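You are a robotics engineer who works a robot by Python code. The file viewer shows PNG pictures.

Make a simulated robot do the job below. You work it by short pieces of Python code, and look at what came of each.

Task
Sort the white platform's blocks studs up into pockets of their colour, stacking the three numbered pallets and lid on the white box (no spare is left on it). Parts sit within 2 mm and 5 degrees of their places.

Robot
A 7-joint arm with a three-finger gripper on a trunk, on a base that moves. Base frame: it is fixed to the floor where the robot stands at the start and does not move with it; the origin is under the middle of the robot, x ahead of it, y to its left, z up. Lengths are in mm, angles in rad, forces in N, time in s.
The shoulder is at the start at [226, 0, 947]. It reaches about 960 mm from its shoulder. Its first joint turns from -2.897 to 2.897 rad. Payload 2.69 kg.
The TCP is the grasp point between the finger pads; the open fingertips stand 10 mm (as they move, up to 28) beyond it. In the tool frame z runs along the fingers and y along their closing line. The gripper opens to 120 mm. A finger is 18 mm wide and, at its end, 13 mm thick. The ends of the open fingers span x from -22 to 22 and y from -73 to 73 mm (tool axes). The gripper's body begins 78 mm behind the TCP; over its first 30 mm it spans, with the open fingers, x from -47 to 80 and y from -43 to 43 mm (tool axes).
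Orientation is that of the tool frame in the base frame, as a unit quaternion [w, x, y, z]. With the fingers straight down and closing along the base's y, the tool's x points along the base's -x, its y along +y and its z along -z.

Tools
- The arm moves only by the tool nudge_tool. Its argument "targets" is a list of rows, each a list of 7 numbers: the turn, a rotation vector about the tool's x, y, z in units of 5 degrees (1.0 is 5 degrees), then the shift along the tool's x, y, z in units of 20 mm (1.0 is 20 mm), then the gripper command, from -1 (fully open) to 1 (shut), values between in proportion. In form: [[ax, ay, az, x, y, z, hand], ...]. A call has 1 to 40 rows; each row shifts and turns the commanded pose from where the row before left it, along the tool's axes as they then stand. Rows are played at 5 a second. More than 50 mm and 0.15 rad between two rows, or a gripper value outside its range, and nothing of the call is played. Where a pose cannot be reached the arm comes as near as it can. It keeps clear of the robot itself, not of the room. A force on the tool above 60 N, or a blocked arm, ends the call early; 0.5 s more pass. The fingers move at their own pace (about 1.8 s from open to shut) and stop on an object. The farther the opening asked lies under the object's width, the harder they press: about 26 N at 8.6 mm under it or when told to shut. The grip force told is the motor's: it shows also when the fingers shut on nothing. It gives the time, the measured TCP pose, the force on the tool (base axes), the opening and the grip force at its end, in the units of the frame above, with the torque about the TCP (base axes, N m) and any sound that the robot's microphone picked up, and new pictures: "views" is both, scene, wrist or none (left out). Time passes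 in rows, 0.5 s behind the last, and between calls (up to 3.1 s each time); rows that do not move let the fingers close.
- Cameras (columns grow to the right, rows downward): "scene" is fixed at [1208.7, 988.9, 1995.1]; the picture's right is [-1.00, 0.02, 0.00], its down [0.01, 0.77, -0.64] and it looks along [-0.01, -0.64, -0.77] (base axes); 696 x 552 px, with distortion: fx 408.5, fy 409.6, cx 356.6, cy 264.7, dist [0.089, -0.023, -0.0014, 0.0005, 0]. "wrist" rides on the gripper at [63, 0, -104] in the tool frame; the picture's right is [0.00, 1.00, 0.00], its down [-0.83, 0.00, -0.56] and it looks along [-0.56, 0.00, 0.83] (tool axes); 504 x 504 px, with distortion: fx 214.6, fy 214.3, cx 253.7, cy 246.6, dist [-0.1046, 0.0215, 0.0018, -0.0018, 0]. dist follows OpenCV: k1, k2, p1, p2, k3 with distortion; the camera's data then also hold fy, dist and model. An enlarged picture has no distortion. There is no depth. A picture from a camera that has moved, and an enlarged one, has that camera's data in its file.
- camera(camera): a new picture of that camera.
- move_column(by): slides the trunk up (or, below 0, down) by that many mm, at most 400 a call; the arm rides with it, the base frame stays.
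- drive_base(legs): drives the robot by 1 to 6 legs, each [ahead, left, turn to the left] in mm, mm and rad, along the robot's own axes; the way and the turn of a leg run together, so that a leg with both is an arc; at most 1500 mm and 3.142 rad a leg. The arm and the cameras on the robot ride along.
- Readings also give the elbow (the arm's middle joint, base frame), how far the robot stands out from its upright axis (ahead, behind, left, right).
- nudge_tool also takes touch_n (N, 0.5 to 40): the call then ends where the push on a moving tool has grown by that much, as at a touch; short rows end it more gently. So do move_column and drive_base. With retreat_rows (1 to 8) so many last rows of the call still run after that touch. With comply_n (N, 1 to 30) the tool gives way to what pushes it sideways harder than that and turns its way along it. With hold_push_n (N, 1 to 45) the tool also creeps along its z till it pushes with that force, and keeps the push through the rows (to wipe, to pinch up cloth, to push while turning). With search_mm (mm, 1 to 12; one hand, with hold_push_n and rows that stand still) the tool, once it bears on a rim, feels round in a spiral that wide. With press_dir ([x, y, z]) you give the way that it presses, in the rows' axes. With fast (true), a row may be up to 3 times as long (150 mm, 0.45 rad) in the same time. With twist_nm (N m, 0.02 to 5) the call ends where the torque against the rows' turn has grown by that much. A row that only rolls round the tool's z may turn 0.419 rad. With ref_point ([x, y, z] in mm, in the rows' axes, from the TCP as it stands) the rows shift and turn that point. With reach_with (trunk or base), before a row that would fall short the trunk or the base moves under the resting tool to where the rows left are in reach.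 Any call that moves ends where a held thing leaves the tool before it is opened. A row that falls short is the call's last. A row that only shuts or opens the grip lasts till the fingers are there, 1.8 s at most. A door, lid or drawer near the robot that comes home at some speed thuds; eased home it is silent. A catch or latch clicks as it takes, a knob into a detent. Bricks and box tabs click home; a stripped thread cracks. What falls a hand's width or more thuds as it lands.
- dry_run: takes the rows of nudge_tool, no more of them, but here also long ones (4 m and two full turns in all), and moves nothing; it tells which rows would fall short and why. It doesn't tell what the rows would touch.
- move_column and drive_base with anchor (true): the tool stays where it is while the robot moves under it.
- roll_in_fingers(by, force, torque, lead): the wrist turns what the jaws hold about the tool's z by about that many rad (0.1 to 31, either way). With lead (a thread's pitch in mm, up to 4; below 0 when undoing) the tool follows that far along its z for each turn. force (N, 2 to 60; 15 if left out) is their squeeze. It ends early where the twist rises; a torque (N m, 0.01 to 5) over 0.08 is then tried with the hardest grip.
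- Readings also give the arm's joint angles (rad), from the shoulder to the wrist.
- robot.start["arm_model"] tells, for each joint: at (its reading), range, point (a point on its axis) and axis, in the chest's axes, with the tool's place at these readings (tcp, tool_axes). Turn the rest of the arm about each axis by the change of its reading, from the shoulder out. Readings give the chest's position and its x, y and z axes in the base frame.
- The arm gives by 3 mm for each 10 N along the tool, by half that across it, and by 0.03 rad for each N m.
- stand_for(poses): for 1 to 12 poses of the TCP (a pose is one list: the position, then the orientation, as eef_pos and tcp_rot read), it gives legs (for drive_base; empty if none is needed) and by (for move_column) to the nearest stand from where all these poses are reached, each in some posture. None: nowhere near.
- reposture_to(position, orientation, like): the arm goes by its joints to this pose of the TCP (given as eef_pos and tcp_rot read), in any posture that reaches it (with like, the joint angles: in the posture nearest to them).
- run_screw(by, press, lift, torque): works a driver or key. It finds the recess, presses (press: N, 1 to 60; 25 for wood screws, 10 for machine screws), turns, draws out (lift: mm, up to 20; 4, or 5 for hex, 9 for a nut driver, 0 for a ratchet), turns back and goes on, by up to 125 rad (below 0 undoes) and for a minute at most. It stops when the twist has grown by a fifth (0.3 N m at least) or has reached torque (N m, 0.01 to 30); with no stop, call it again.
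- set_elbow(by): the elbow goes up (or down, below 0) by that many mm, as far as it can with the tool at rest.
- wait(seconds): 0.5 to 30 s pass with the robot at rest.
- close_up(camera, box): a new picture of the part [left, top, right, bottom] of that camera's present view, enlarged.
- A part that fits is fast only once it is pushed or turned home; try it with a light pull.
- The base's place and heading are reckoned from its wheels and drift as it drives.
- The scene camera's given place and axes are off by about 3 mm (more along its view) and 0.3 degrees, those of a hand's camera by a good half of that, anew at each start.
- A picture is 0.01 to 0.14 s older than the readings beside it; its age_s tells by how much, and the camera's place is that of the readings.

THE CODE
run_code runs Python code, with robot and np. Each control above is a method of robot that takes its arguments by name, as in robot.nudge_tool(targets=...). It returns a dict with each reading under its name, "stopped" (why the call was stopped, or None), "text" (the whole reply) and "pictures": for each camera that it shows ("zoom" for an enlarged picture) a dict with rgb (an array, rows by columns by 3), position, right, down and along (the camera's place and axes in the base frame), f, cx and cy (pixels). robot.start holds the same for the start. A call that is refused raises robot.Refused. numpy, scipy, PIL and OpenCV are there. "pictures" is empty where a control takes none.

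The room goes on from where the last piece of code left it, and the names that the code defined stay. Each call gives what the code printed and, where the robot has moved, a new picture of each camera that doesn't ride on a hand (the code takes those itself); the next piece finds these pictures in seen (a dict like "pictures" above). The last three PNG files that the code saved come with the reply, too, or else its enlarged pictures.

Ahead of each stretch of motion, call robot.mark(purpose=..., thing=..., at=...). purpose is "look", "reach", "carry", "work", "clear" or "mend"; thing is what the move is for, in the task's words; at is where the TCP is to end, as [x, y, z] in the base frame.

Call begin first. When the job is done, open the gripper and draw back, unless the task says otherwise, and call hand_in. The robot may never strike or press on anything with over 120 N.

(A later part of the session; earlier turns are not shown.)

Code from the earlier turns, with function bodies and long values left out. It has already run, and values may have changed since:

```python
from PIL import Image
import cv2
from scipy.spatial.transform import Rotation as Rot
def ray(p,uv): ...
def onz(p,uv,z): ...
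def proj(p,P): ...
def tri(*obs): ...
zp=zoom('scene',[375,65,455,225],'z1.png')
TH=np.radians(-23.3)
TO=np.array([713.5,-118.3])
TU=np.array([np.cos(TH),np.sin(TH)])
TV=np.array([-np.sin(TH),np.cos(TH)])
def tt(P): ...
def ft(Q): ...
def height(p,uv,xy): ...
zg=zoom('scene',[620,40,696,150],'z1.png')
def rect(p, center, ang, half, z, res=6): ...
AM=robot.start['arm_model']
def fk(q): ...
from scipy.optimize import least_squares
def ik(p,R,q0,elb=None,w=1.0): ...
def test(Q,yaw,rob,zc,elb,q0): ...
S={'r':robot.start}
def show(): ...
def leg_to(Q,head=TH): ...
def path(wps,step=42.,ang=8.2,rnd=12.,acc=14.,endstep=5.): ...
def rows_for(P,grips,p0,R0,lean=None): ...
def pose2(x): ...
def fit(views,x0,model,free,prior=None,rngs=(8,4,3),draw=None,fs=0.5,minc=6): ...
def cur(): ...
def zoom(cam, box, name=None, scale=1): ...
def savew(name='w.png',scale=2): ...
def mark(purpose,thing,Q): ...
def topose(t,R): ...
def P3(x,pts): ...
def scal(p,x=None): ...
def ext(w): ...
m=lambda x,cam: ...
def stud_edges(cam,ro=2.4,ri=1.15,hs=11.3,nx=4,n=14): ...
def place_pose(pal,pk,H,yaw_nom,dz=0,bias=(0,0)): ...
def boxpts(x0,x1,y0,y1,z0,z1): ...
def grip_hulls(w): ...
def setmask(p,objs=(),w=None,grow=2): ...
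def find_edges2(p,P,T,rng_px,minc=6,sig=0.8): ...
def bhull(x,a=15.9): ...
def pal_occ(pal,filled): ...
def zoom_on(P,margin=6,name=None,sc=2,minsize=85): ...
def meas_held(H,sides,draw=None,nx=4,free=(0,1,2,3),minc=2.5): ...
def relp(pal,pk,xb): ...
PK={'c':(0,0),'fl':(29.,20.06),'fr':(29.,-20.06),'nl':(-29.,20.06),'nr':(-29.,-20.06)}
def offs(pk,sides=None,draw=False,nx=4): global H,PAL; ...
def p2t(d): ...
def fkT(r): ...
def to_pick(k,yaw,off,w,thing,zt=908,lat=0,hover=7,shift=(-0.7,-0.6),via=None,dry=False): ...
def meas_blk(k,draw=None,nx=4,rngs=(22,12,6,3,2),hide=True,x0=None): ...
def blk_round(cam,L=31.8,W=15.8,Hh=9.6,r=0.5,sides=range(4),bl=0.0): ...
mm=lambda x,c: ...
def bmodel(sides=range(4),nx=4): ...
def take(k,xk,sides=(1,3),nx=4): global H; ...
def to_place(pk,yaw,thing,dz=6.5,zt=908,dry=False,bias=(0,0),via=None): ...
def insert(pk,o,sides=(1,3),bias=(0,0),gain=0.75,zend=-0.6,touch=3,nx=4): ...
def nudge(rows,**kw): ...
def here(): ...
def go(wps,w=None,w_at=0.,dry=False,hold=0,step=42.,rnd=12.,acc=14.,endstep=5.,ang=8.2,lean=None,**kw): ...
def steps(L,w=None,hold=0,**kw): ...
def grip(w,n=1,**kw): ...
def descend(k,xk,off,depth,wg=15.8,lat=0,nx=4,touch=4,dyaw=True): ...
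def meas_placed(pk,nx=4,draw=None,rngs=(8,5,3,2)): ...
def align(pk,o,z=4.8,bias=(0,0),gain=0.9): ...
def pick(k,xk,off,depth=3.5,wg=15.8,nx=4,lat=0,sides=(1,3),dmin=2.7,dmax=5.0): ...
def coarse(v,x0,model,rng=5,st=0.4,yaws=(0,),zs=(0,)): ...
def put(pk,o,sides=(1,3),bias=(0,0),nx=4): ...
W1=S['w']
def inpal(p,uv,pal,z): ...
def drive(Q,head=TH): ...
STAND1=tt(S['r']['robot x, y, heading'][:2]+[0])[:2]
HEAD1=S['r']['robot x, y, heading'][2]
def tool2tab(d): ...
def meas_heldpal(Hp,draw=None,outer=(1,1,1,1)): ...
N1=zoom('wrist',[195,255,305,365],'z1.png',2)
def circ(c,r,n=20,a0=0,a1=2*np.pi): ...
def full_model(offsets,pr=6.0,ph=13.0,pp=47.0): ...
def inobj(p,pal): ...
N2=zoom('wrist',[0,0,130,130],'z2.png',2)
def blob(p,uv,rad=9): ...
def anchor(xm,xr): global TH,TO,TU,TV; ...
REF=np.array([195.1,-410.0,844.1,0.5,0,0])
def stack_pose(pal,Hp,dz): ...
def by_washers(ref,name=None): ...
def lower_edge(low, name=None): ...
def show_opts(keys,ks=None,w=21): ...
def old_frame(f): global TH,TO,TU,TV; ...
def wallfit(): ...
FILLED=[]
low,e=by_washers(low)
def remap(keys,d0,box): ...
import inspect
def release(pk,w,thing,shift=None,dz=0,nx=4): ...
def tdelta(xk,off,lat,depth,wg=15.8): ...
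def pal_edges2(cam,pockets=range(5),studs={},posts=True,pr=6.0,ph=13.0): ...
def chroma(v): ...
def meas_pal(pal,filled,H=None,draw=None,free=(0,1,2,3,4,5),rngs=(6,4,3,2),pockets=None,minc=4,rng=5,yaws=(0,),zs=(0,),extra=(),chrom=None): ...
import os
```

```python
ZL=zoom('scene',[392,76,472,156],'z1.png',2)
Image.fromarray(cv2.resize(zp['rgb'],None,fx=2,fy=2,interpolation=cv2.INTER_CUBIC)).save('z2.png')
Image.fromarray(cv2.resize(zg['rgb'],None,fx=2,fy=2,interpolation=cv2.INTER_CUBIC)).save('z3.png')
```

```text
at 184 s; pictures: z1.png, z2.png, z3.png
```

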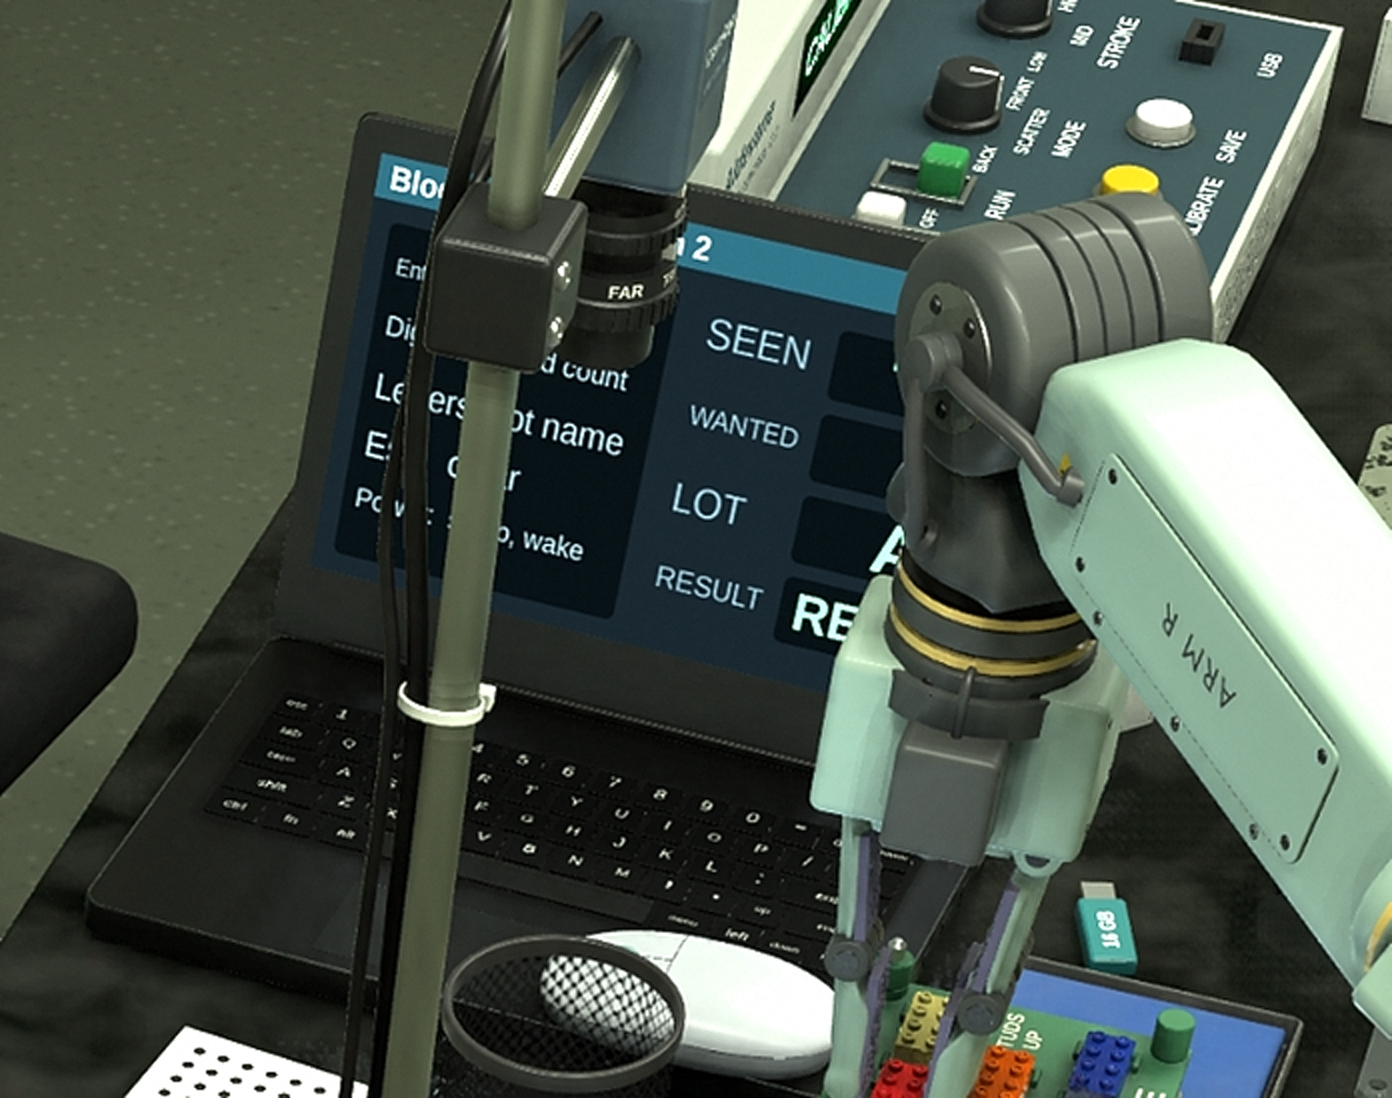

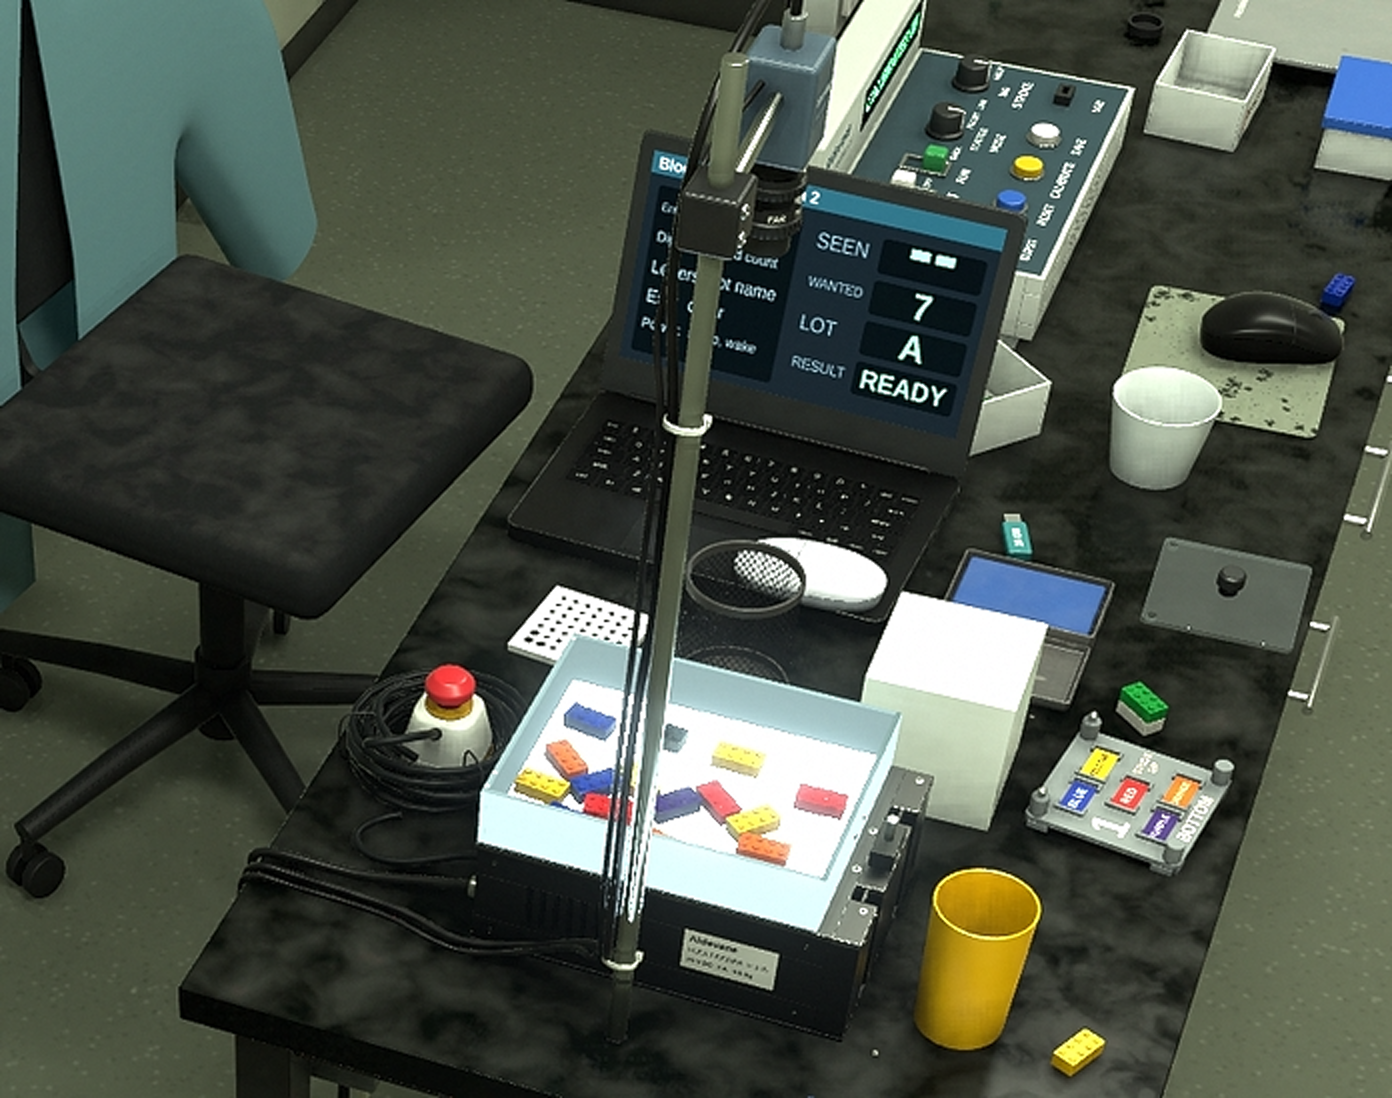

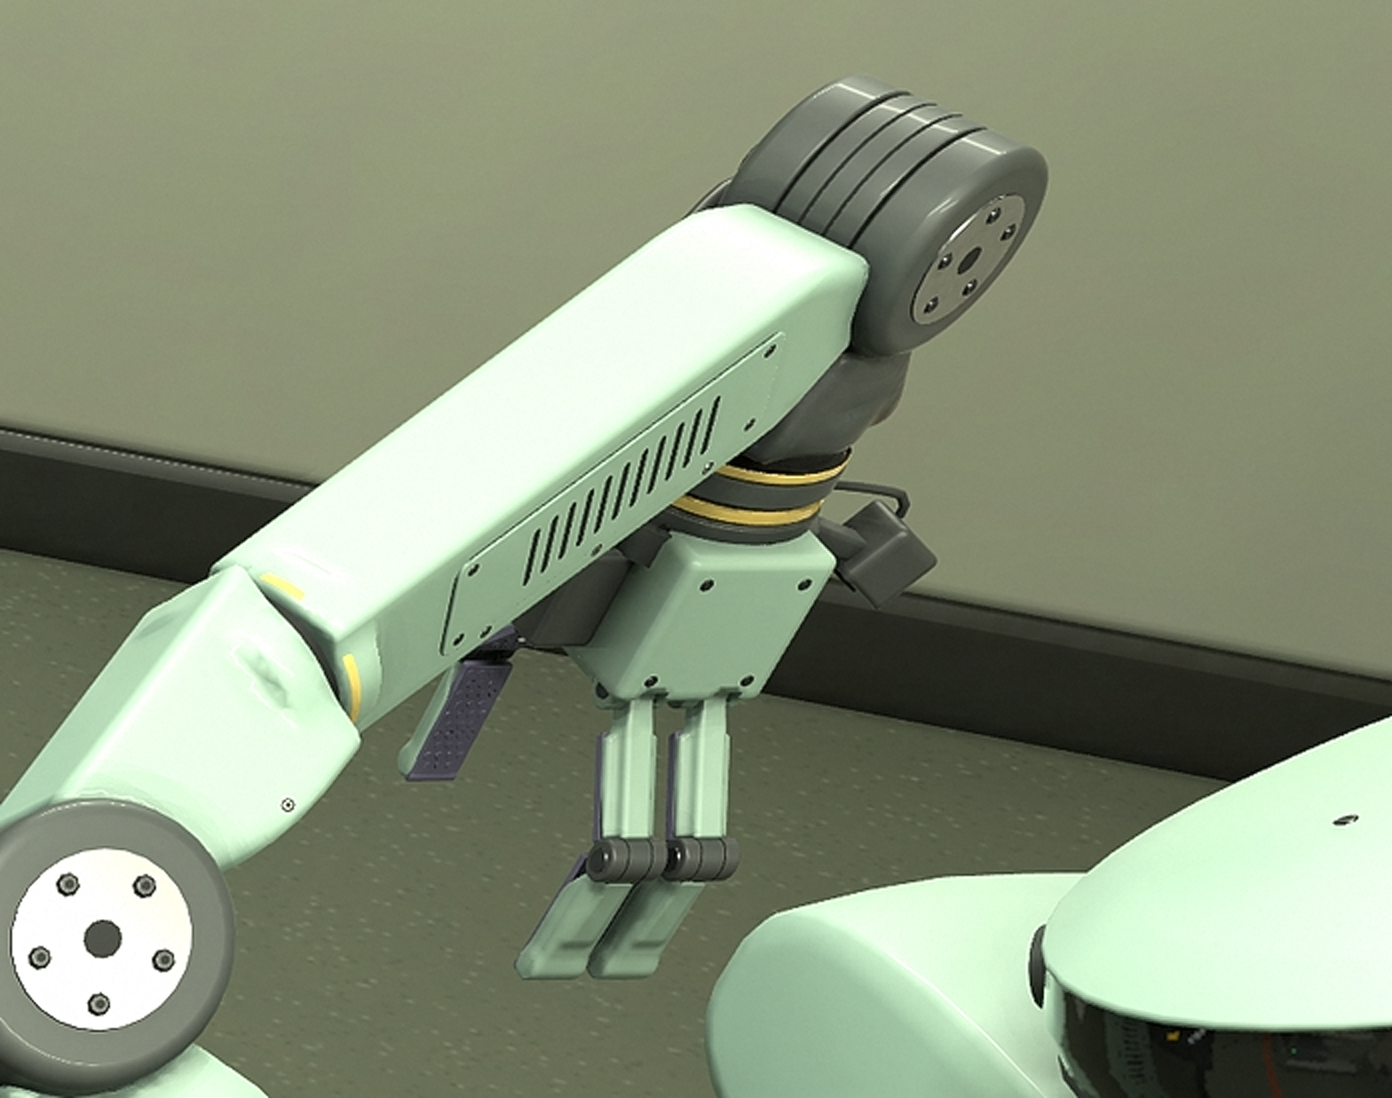

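```python
def reg(p,uv,Pobj,ref):
    """returns picture with its camera moved so that the object points read at ref"""
    s=least_squares(lambda y:(proj(p,P3(np.r_[y[0],y[1],ref[2],y[2],0,0],Pobj))-uv).ravel(),np.array([ref[0],ref[1],ref[3]]))
    xm=np.r_[s.x[:2],ref[2],s.x[2],0,0];t0,R0=pose2(xm);t1,R1=pose2(np.array(ref,float));Rr=R1@R0.T
    print(xm,np.abs(s.fun).max())
    def mv(q):
        w={k:b for k,b in q.items() if not k.startswith('_g')};w['position']=Rr@(np.array(q['position'])-t0)+t1
        for k in('right','down','along'): w[k]=Rr@np.array(q[k])
        return w
    return mv
Pobj=np.array([(47,-47,19.5),(47,47,19.5),(-47,-47,13),(-47,47,13)],float)
mv=reg(N1,np.array([(355,455),(389,744),(846,415),(817,708)])/2,Pobj,REF);N2r=mv(N2)
mv2=reg(W1,np.array([(437,474),(574,484),(435,326),(597,345)])/2,Pobj,REF);W1r=mv2(W1)
mv3=reg(ZL,np.array([(899,943),(1175,1020)])/2,np.array([(47,-47,19.5+17),(-47,-47,13+17)],float),REF)
ZLc=scal(ZL)
def sreg(p):
    # scene camera into the present table frame
    q=scal(p);w=dict(q);pos=old_frame(lambda:tt(np.array(q['position'])));Rr=Rot.from_euler('z',TH-np.radians(-23.3)).as_matrix()
    w['position']=ft(pos)
    for k in('right','down','along'): w[k]=Rr@np.array(q[k])
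    return w
ZLr=sreg(ZL);zpr=sreg(zp)
print('check post',tt(onz(ZLr,np.array((1175,1020))/2,874.1)),tt(P3(REF,[(-47,-47,30)])[0]))
for nm,a,b in [('LOT L bottom',(672,511),(585,765)),('W of WANTED top left',(690,406),(340,655)),('N of SEEN bottom right',(805,371),(480,588)),('T of RESULT',(752,611),(928,838)),('box corner',(838,331),(456,519))]:
    P,e=tri((ZLr,np.array(a)/2),(N2r,np.array(b)/2));print(nm,tt(P),e)
for nm,a,b in [('hinge near',(962,478),(158,410)),('7 box',(922,308),(60,535))]:
    P,e=tri((zpr,np.array(a)/2),(W1r,np.array(b)/2));print(nm,tt(P),e)
```

```text
[ 194.85 -410.03  844.1     0.55    0.      0.  ] 1.248961013327289
[ 205.69 -412.69  844.1    -0.41    0.      0.  ] 1.5642347929967002
[ 217.8  -401.44  844.1     0.37    0.      0.  ] 1.247844766517062
check post [ 151.71 -454.68  874.1 ] [ 148.51 -457.41  874.1 ]
LOT L bottom [ 401.91 -759.62  832.67] [0.23, 0.23]
W of WANTED top left [ 402.62 -769.42  868.98] [0.34, 0.34]
N of SEEN bottom right [ 363.42 -772.35  890.1 ] [0.14, 0.14]
T of RESULT [ 364.78 -749.88  805.75] [0.7, 0.7]
box corner [ 353.6  -776.25  904.51] [1.22, 1.22]
hinge near [ 256.44 -720.84  765.45] [0.81, 0.81]
7 box [ 311.7  -742.43  878.64] [0.06, 0.06]
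at 184 s; pictures: none, as the robot has not moved
```

```python
Ps=[tt(tri((ZLr,np.array(a)/2),(N2r,np.array(b)/2))[0]) for a,b in [((672,511),(585,765)),((690,406),(340,655)),((805,371),(480,588)),((752,611),(928,838)),((838,331),(456,519))]]
Ps+=[tt(tri((zpr,np.array(a)/2),(W1r,np.array(b)/2))[0]) for a,b in [((962,478),(158,410))]]
Ps=np.array(Ps)
def onplane(p,uv,c0,n):
    c,v=ray(p,uv);c=tt(c);v=np.r_[v[0][:2]@TU,v[0][:2]@TV,v[0][2]];return c+v*((c0-c)@n)/(v@n)
for Q in (Ps,Ps[:5]):
    c0=Q.mean(0);n=np.linalg.svd(Q-c0)[2][-1];print(n,(Q-c0)@n)
    for nm,uv in [('top far',(643,131)),('top near',(1029,216)),('bot near',(966,472)),('bot far',(606,390))]: print(nm,onplane(zpr,np.array(uv)/2,c0,n))
    print('N2 top edge',[onplane(N2r,np.array(uv)/2,c0,n) for uv in [(0,250),(1000,310)]])
# top edge by intersecting the two viewing planes
def plane(p,a,b):
    c,v=ray(p,np.array([a,b])/2);n=np.cross(v[0],v[1]);return n/np.linalg.norm(n),c
n1,c1=plane(zpr,(645,130),(1027,214));n2,c2=plane(N2r,(0,180),(1000,233))
for u in (250,400,560):
    P=np.linalg.solve(np.array([n1,n2,np.r_[TU,0]]),[n1@c1,n2@c2,TO@TU+u]);print('silhouette edge',tt(P))
for nm,uv in [('3-side edge a',(548,0)),('3-side edge b',(641,212)),('centre pocket corner',(263,165)),('c2',(338,143)),('red corner',(55,98)),('blue/near',(250,30))]: print(nm,tt(onz(N2r,np.array(uv)/2,744.)))
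print('refill rim',[tt(onz(N2r,np.array(uv)/2,z)) for uv in [(862,0),(1004,140)] for z in (780,790)])
print('refill in scene',[tt(onz(zpr,np.array(uv)/2,z)) for uv,z in [((1040,432),740),((972,455),740)]],tt(height(zpr,np.array((1051,382))/2,onz(zpr,np.array((1040,432))/2,740))))
print('controller',[tt(onz(zpr,np.array(uv)/2,740)) for uv in [(1032,338),(1000,332),(1128,135)]],tt(height(zpr,np.array((1040,280))/2,onz(zpr,np.array((1032,338))/2,740))))
print('cup',tt(onz(zpr,np.array((1152,462))/2,740)),tt(height(zpr,np.array((1167,397))/2,onz(zpr,np.array((1152,462))/2,740))))
print('lid',[tt(onz(zpr,np.array(uv)/2,743)) for uv in [(1168,538),(1313,563),(1293,652),(1140,622)]])
```

```text
[0.12 0.95 0.28] [ 0.61  1.61  0.01 -2.24 -0.83  0.85]
top far [ 550.28 -808.96  932.95]
top near [ 253.85 -774.57  944.83]
bot near [ 254.1  -722.56  769.29]
bot far [ 544.89 -754.36  751.1 ]
N2 top edge [array([ 352.65, -786.2 ,  941.41]), array([ 266.67, -778.35,  952.02])]
[-0.06 -0.96 -0.26] [ 0.08 -0.01 -0.32 -0.01  0.26]
top far [ 547.22 -797.54  938.98]
top near [ 254.51 -779.9   942.  ]
bot near [ 255.24 -731.54  763.58]
bot far [ 543.02 -747.49  755.47]
N2 top edge [array([ 352.16, -786.04,  941.94]), array([ 270.95, -780.91,  941.89])]
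silhouette edge [ 250.   -784.48  940.58]
silhouette edge [ 400.   -793.52  939.01]
silhouette edge [ 560.   -803.16  937.34]
3-side edge a [ 418.23 -868.88  744.  ]
3-side edge b [ 414.84 -844.48  744.  ]
centre pocket corner [ 479.18 -851.48  744.  ]
c2 [ 464.2  -853.75  744.  ]
red corner [ 510.33 -859.93  744.  ]
blue/near [ 471.14 -866.73  744.  ]
refill rim [array([ 348.6 , -854.98,  780.  ]), array([ 344.08, -851.43,  790.  ]), array([ 331.98, -840.45,  780.  ]), array([ 327.98, -837.35,  790.  ])]
refill in scene [array([ 219.85, -843.46,  740.  ]), array([ 261.16, -792.72,  740.  ])] [ 220.11 -843.43  782.96]
controller [array([ 256.01, -973.48,  740.  ]), array([ 281.92, -972.5 ,  740.  ]), array([  252.39, -1328.76,   740.  ])] [ 259.55 -973.08  789.71]
cup [ 131.25 -835.72  740.  ] [ 132.75 -835.63  795.2 ]
lid [array([  99.95, -736.74,  743.  ]), array([  -5.03, -745.89,  743.  ]), array([  -9.96, -632.47,  743.  ]), array([  98.11, -626.31,  743.  ])]
at 184 s; pictures: none, as the robot has not moved
```

```python
r=S['r'];q=np.array(r['joint angles']);ch=np.array(r['chest position']);CA=np.array(r['chest axes']).T
t,R,pts=fk(q);W=pts@CA.T+ch;print('joints',tt(W).round(0),'tcp',tt(CA@t+ch))
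# joint 6 axis
def axes(q):
    R=np.eye(3);A=[]
    for i in range(7):
        a=np.array(AM['axis'][i]);a=a/np.linalg.norm(a);A.append(R@a);R=R@Rot.from_rotvec(a*(q[i]-AM['at'][i])).as_matrix()
    return np.array(A)
a6=CA@axes(q)[5];print('a6',a6[:2]@TU,a6[:2]@TV,a6[2])
p0,_=cur();wc=p0+[0,0,235.4]
im=cv2.resize(ZL['rgb'],None,fx=2,fy=2,interpolation=cv2.INTER_CUBIC)
for s in range(-80,81,10):
    uv=proj(ZLr,(wc+s*a6)[None])[0]*2;cv2.circle(im,tuple(np.round(uv).astype(int)),5 if s else 9,(255,0,255),-1)
for z,rad in ((78,47),(108,47),(140,40),(170,40),(190,40)):
    a=np.linspace(0,2*np.pi,40);uv=proj(ZLr,p0+np.c_[rad*np.cos(a),rad*np.sin(a),0*a+z])*2
    cv2.polylines(im,[np.round(uv).astype(np.int32)],True,(255,255,0),1)
Image.fromarray(im).save('z1.png')
for rob in [(-400,-930),(-385,-950),(-385,-1000)]:
    for zc,elb in ((945,1060),(1000,1110)):
        test((476,-874,756),-80,rob,zc,elb,q)
```

```text
joints [[-184. -484. 1045.]
 [-184. -484.  945.]
 [-152. -385.  972.]
 [ -44. -167. 1047.]
 [  57. -221. 1082.]
 [ 227. -390. 1130.]
 [ 228. -390. 1060.]] tcp [ 228.3  -390.39  894.51]
a6 0.704675725270809 0.7095232719215558 0.0026493071987792748
(476, -874, 756) -80 err 0.0 q [-0.55  1.94  2.1   1.08  0.98  1.32  1.04] elbow [ 134. -778. 1060.]
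(476, -874, 756) -80 err 0.0 q [-0.48  1.95  2.31  1.1   0.84  1.17  1.08] elbow [ 144. -794. 1110.]
(476, -874, 756) -80 err 0.0 q [-0.64  1.94  2.03  1.16  1.04  1.33  1.02] elbow [ 136. -773. 1060.]
(476, -874, 756) -80 err 0.0 q [-0.57  1.94  2.22  1.17  0.93  1.18  1.06] elbow [ 146. -787. 1110.]
(476, -874, 756) -80 err 0.0 q [-0.68  1.94  2.07  1.12  1.    1.33  1.13] elbow [ 127. -809. 1060.]
(476, -874, 756) -80 err 0.0 q [-0.62  1.94  2.27  1.13  0.88  1.17  1.17] elbow [ 138. -824. 1110.]
at 184 s; pictures: z1.png
```

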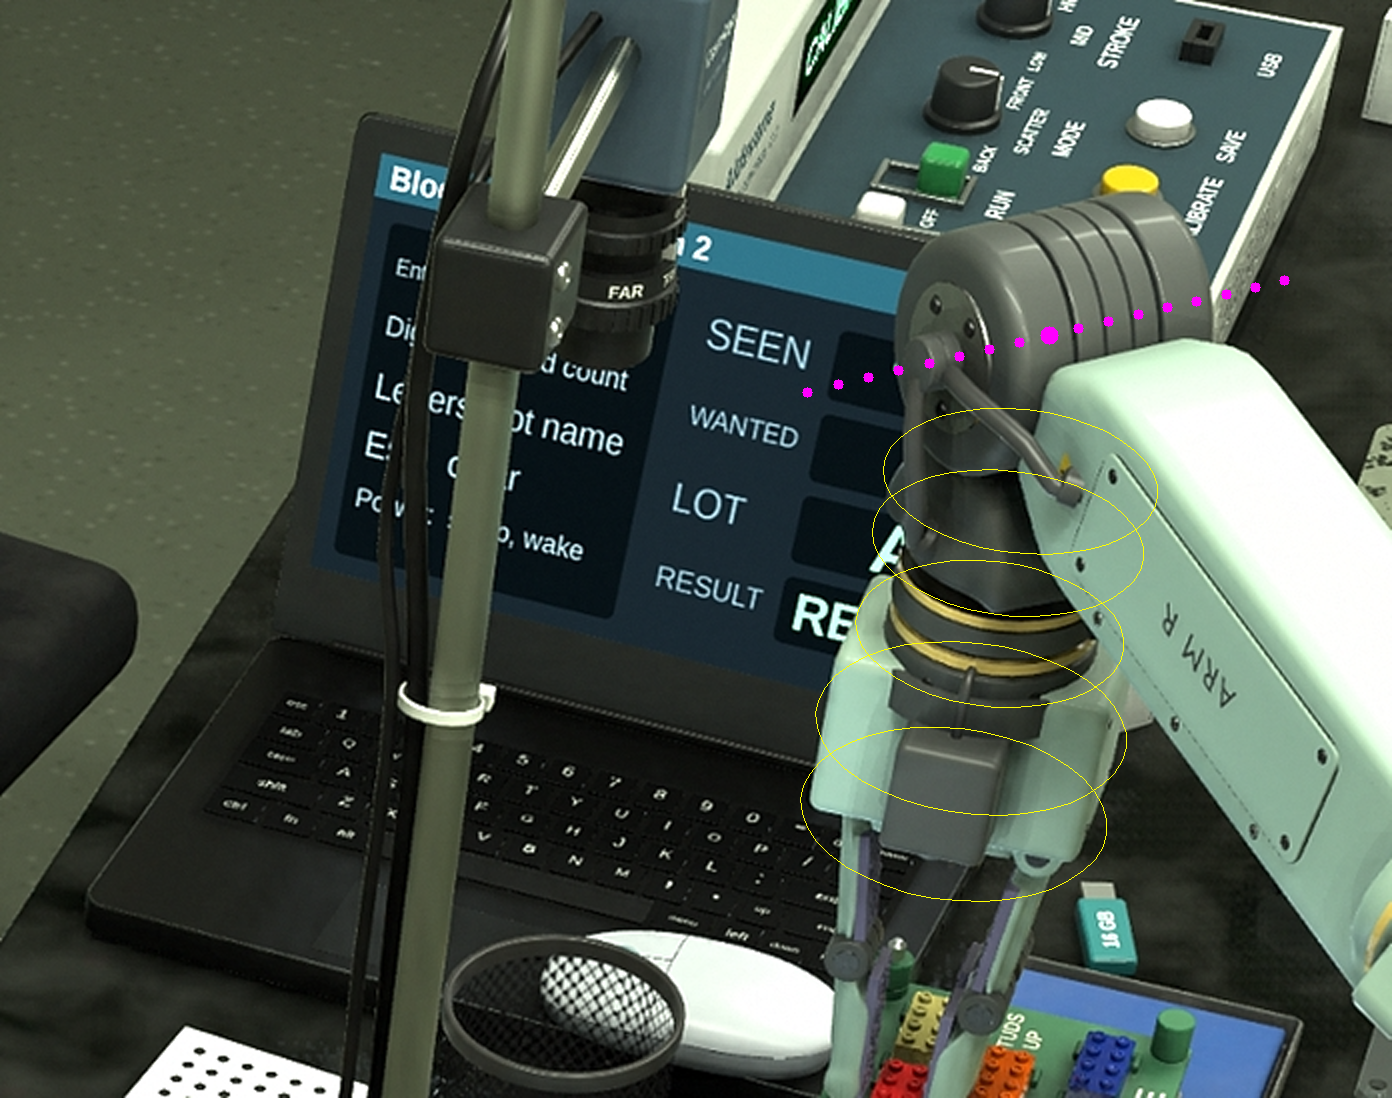

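```python
p=here()
mark('reach','pallet 3',[475,-869,756])
r=go([[p[0],p[1],925,p[3]],[205,-372,1002,-82]],w=117,w_at=1.0,rnd=10,acc=12,endstep=8)
OFF2={k:meas_placed(k)[0] for k in []}
x2,q,v=meas_pal([196.5,-409.7,861.1,0.3],FILLED,None,'z1.png',rng=6);PAL=x2.copy();print(x2,q)
for k in FILLED: print(k,*meas_placed(k))
low,e=by_washers(REF,'z2.png');print(low,e)
P2Z=zoom_on(P3(PAL,boxpts(-54,54,-54,54,0,0)),10,'z3.png')
```

```text
t 185.8 stop None | T [ 204.6 -372.2 1001.1] yaw -82.17 tilt [0.2  0.15] | w 116.9 gf 0.1 F [0.3, 0.0, -0.3] | elbow [ -69. -178. 1097.] q [-1.333, 1.967, 1.073, 1.81, 1.04, 1.915, 0.728] chest z 944.8
  measured - commanded [-0.37 -0.22 -0.9 ] [ 0.15 -0.2  -0.17]
Traceback (most recent call last):
  File "code127", line 6, in <module>
    x2,q,v=meas_pal([196.5,-409.7,861.1,0.3],FILLED,None,'z1.png',rng=6);PAL=x2.copy();print(x2,q)
           ~~~~~~~~^^^^^^^^^^^^^^^^^^^^^^^^^^^^^^^^^^^^^^^^^^^^^^^^^^^^^
  File "code115", line 6, in meas_pal
    v=zoom_on(P3(pal,boxpts(-54,54,-54,54,0,0)),10);mdl=lambda x,c:pal_edges2(c,pockets,{},False)
              ~~^^^^^^^^^^^^^^^^^^^^^^^^^^^^^^^
  File "code32", line 2, in P3
    def P3(x,pts): t,R=pose2(x);return np.array(pts,float)@R.T+t
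                       ~~~~~^^^
  File "code19", line 23, in pose2
    R=Rot.from_rotvec(np.radians([x[4],x[5],0])).as_matrix()@Rot.from_euler('z',TH+np.radians(x[3])).as_matrix()
                                  ~^^^
IndexError: list index out of range
at 186 s; pictures: scene
```

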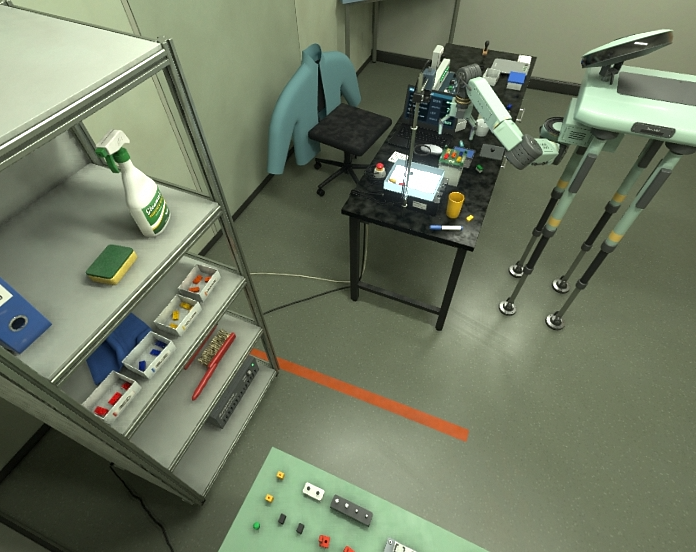

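```python
x2,q,v=meas_pal(np.array([196.5,-409.7,861.1,0.3,0,0]),FILLED,None,None,rng=6);PAL=x2.copy();print(x2,q)
OFF2={}
for k in FILLED:
    a,q=meas_placed(k);OFF2[k]=tuple(a[:2]);print(k,a,q)
P2Z=zoom_on(P3(PAL,boxpts(-54,54,-54,54,0,0)),10,'z3.png')
savew()
```

```text
[ 197.81 -408.92  860.65    0.36   -0.03   -0.35] (125, 0.04, 1.0)
fr [-0.37 -0.08  0.    0.1 ] (112, 0.22, 1.0)
c [-0.29  0.4   0.    0.38] (87, 0.2, 0.99)
nr [ 0.03  0.48 -0.    0.02] (99, 0.2, 1.0)
nl [ 0.44  0.25 -0.    1.67] (53, 0.4, 0.85)
fl [-0.04  0.15 -0.    0.14] (81, 0.12, 0.86)
at 186 s; pictures: z3.png, w.png
```

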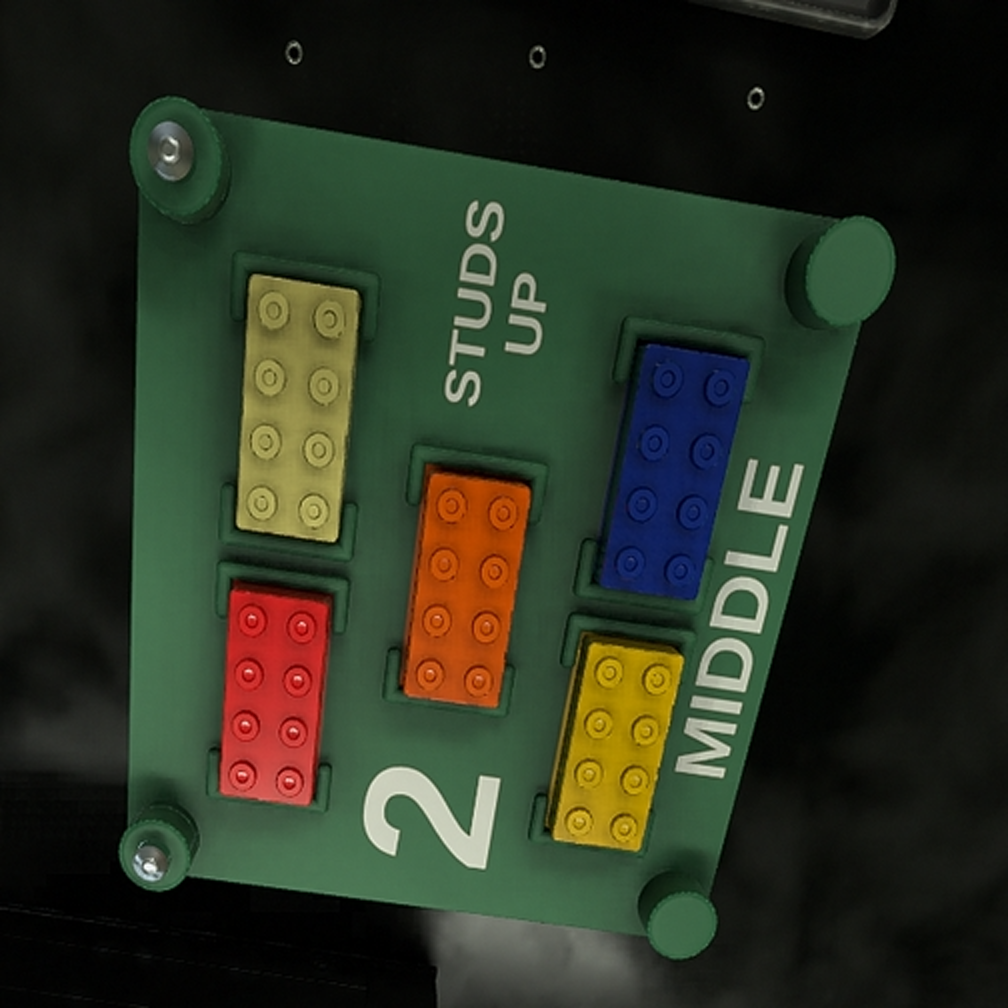

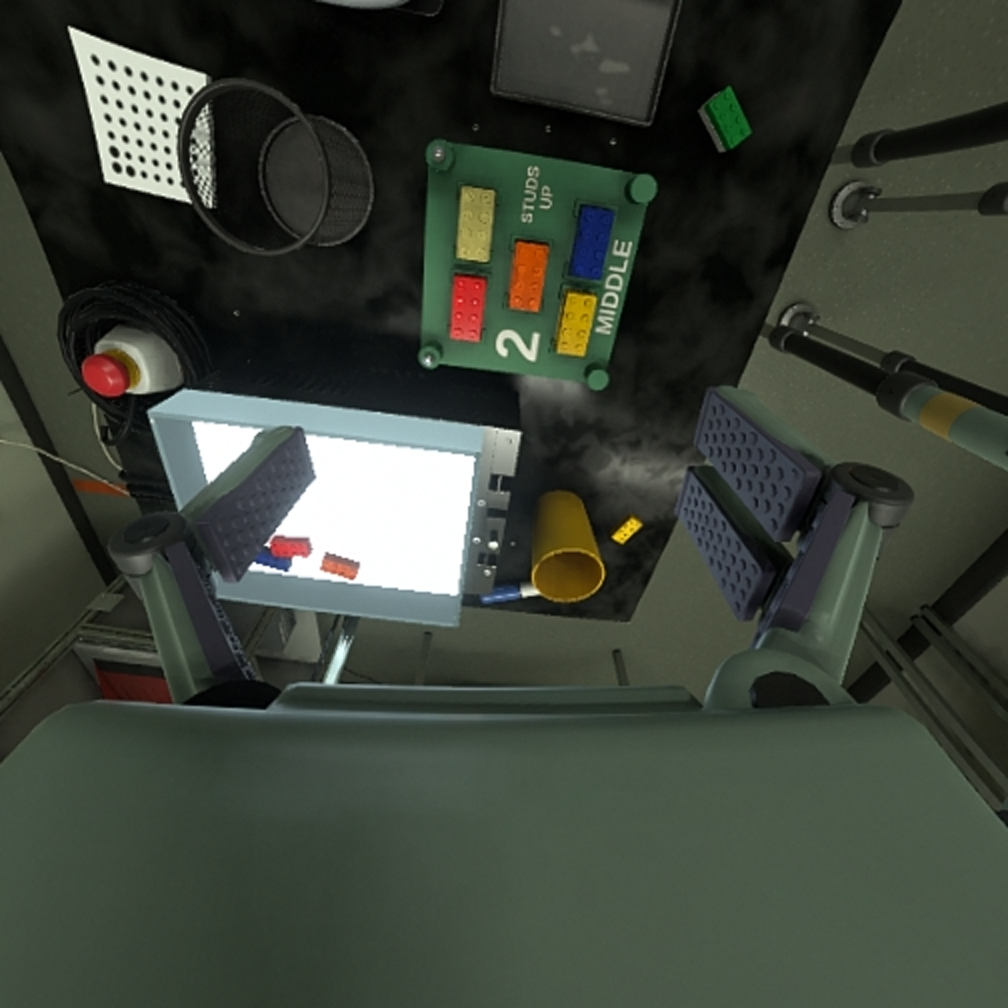

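```python
def meas_free(pk,nx=4,draw=None):
    x0=topose(P3(PAL,[(*PK[pk],0)])[0],pose2(PAL)[1]@Rot.from_euler('z',np.pi/2).as_matrix())
    v=zoom_on(bhull(x0),8);setmask(v,[],grow=0);mdl=lambda x,c:stud_edges(c,None,1.06,11.36,nx=nx)
    xc=coarse(v,x0,lambda x,c:stud_edges(c,2.4,1.06,11.36,nx=nx),3,0.15,yaws=(-2,0,2))
    x,q=fit([v],xc,mdl,[0,1,3],rngs=(3,2,2),minc=2.0,draw=draw)
    x6,q6=fit([v],x,mdl,[0,1,2,3],rngs=(3,2),minc=2.0)
    return relp(PAL,pk,x),q,relp(PAL,pk,x6)
print(meas_free('nl',draw='z1.png'));print(meas_free('fl',draw='z2.png'));print(meas_free('c',draw='z3.png'))
```

```text
(array([-0.22,  0.17,  0.  ,  0.03]), (81, 0.12, 1.0), array([-0.18,  0.12,  0.25,  0.02]))
(array([-0.04,  0.15, -0.  ,  0.14]), (68, 0.09, 1.0), array([-0.01,  0.23, -0.39,  0.14]))
(array([-0.29,  0.4 ,  0.  ,  0.39]), (85, 0.19, 1.0), array([-0.25,  0.33,  0.63,  0.39]))
at 186 s; pictures: z1.png, z2.png, z3.png
```

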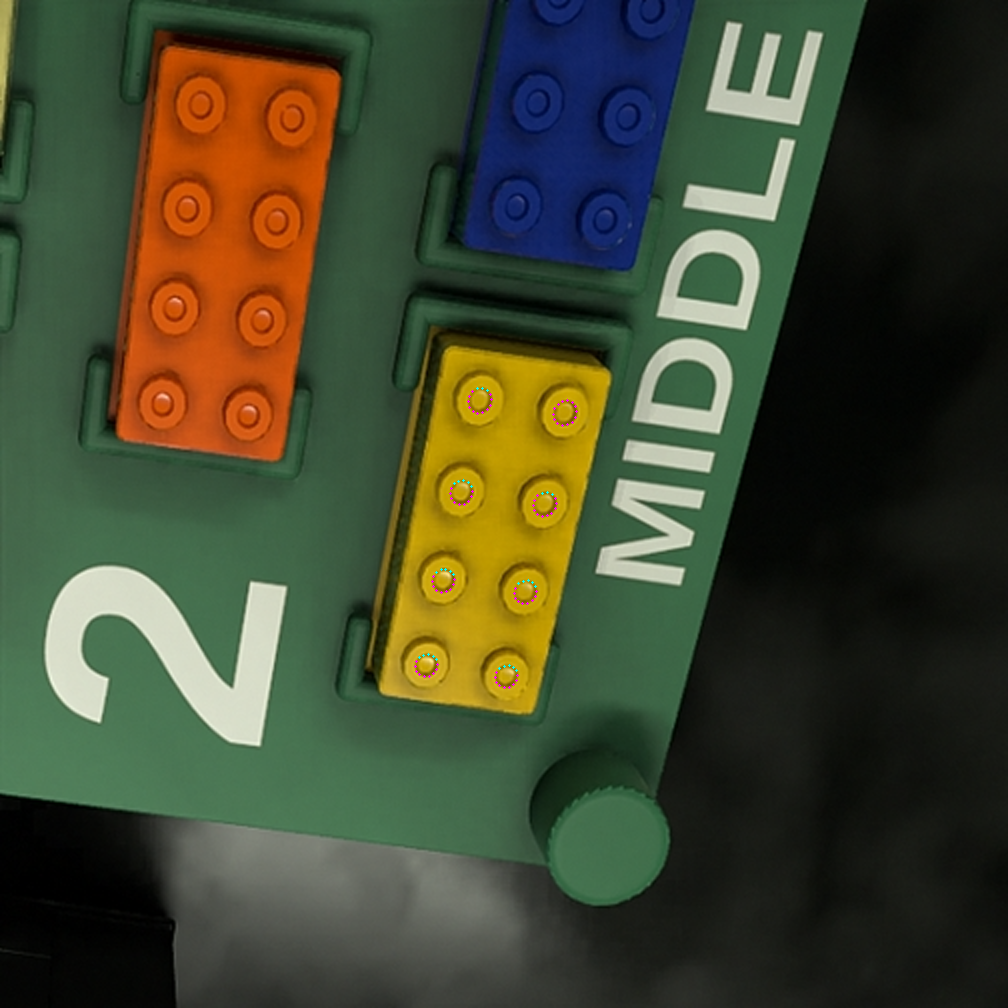

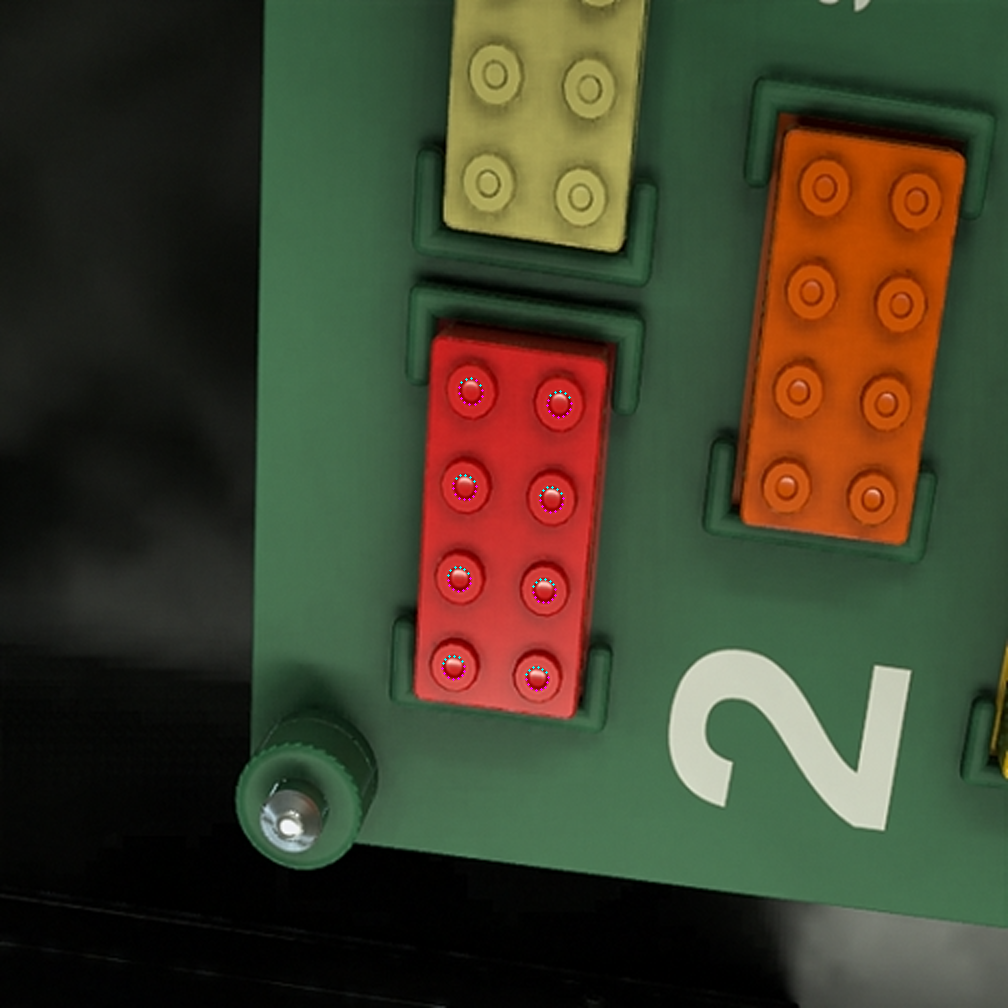

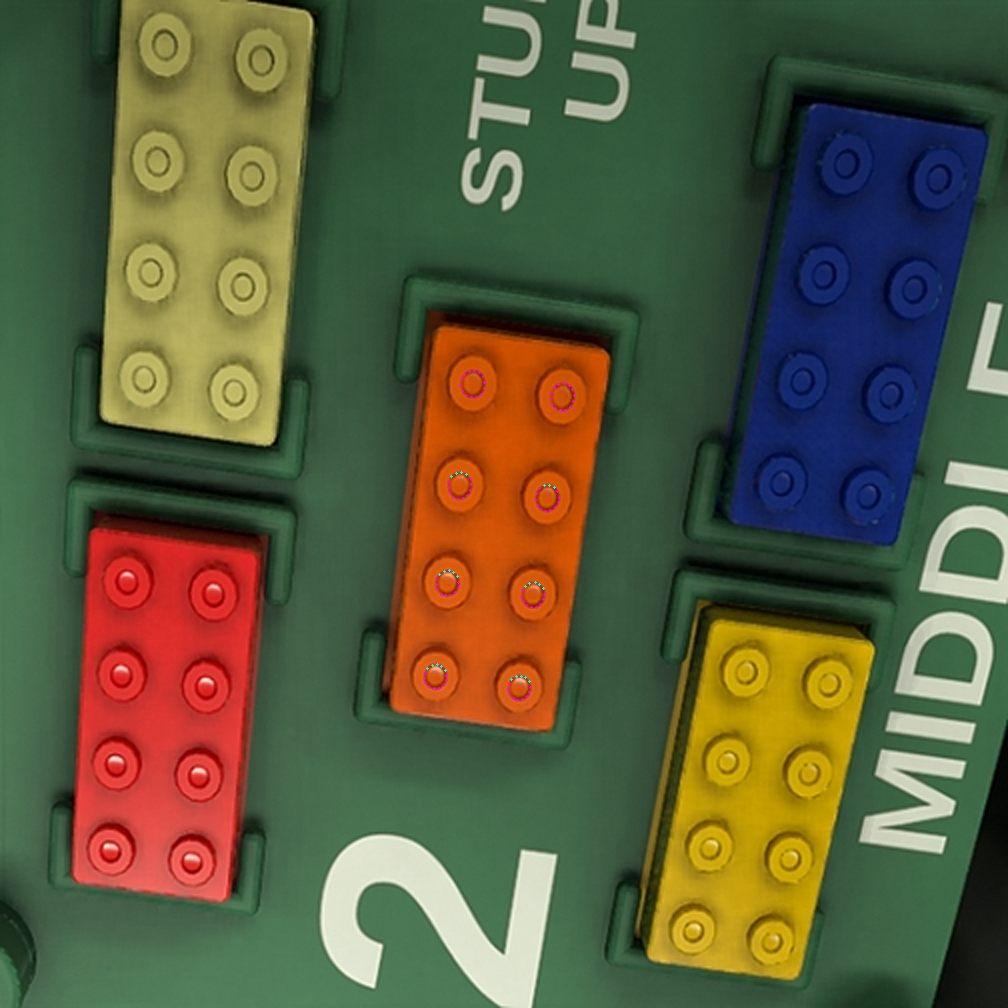

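```python
OFF2['nl']=(-0.22,0.17);PAL2=PAL.copy();FILLED2=list(FILLED)
WA=S['w']
r=drive([-385,-1045,0],TH)
show(r) if False else None
print(here(),r['stopped'])
savew();WB=S['w']
ZS=zoom('scene',[400,40,560,200],'z1.png',2)
```

```text
[34.638007300572895, -570.364984198585, 0.03568292442328436]
t 190.7 stop None | T [ 226.  -896.7 1001.1] yaw -79.46 tilt [0.12 0.19] | w 116.9 gf 0.0 F [-0.4, 0.2, 0.1] | elbow [ -54. -713. 1100.] q [-1.333, 1.967, 1.073, 1.81, 1.04, 1.915, 0.726] chest z 944.6
  robot at [ -383.65 -1029.1      0.  ] 0.4765333284371406
[ 225.99 -896.7  1001.07  -79.46] None
at 191 s; pictures: scene, w.png, z1.png
```

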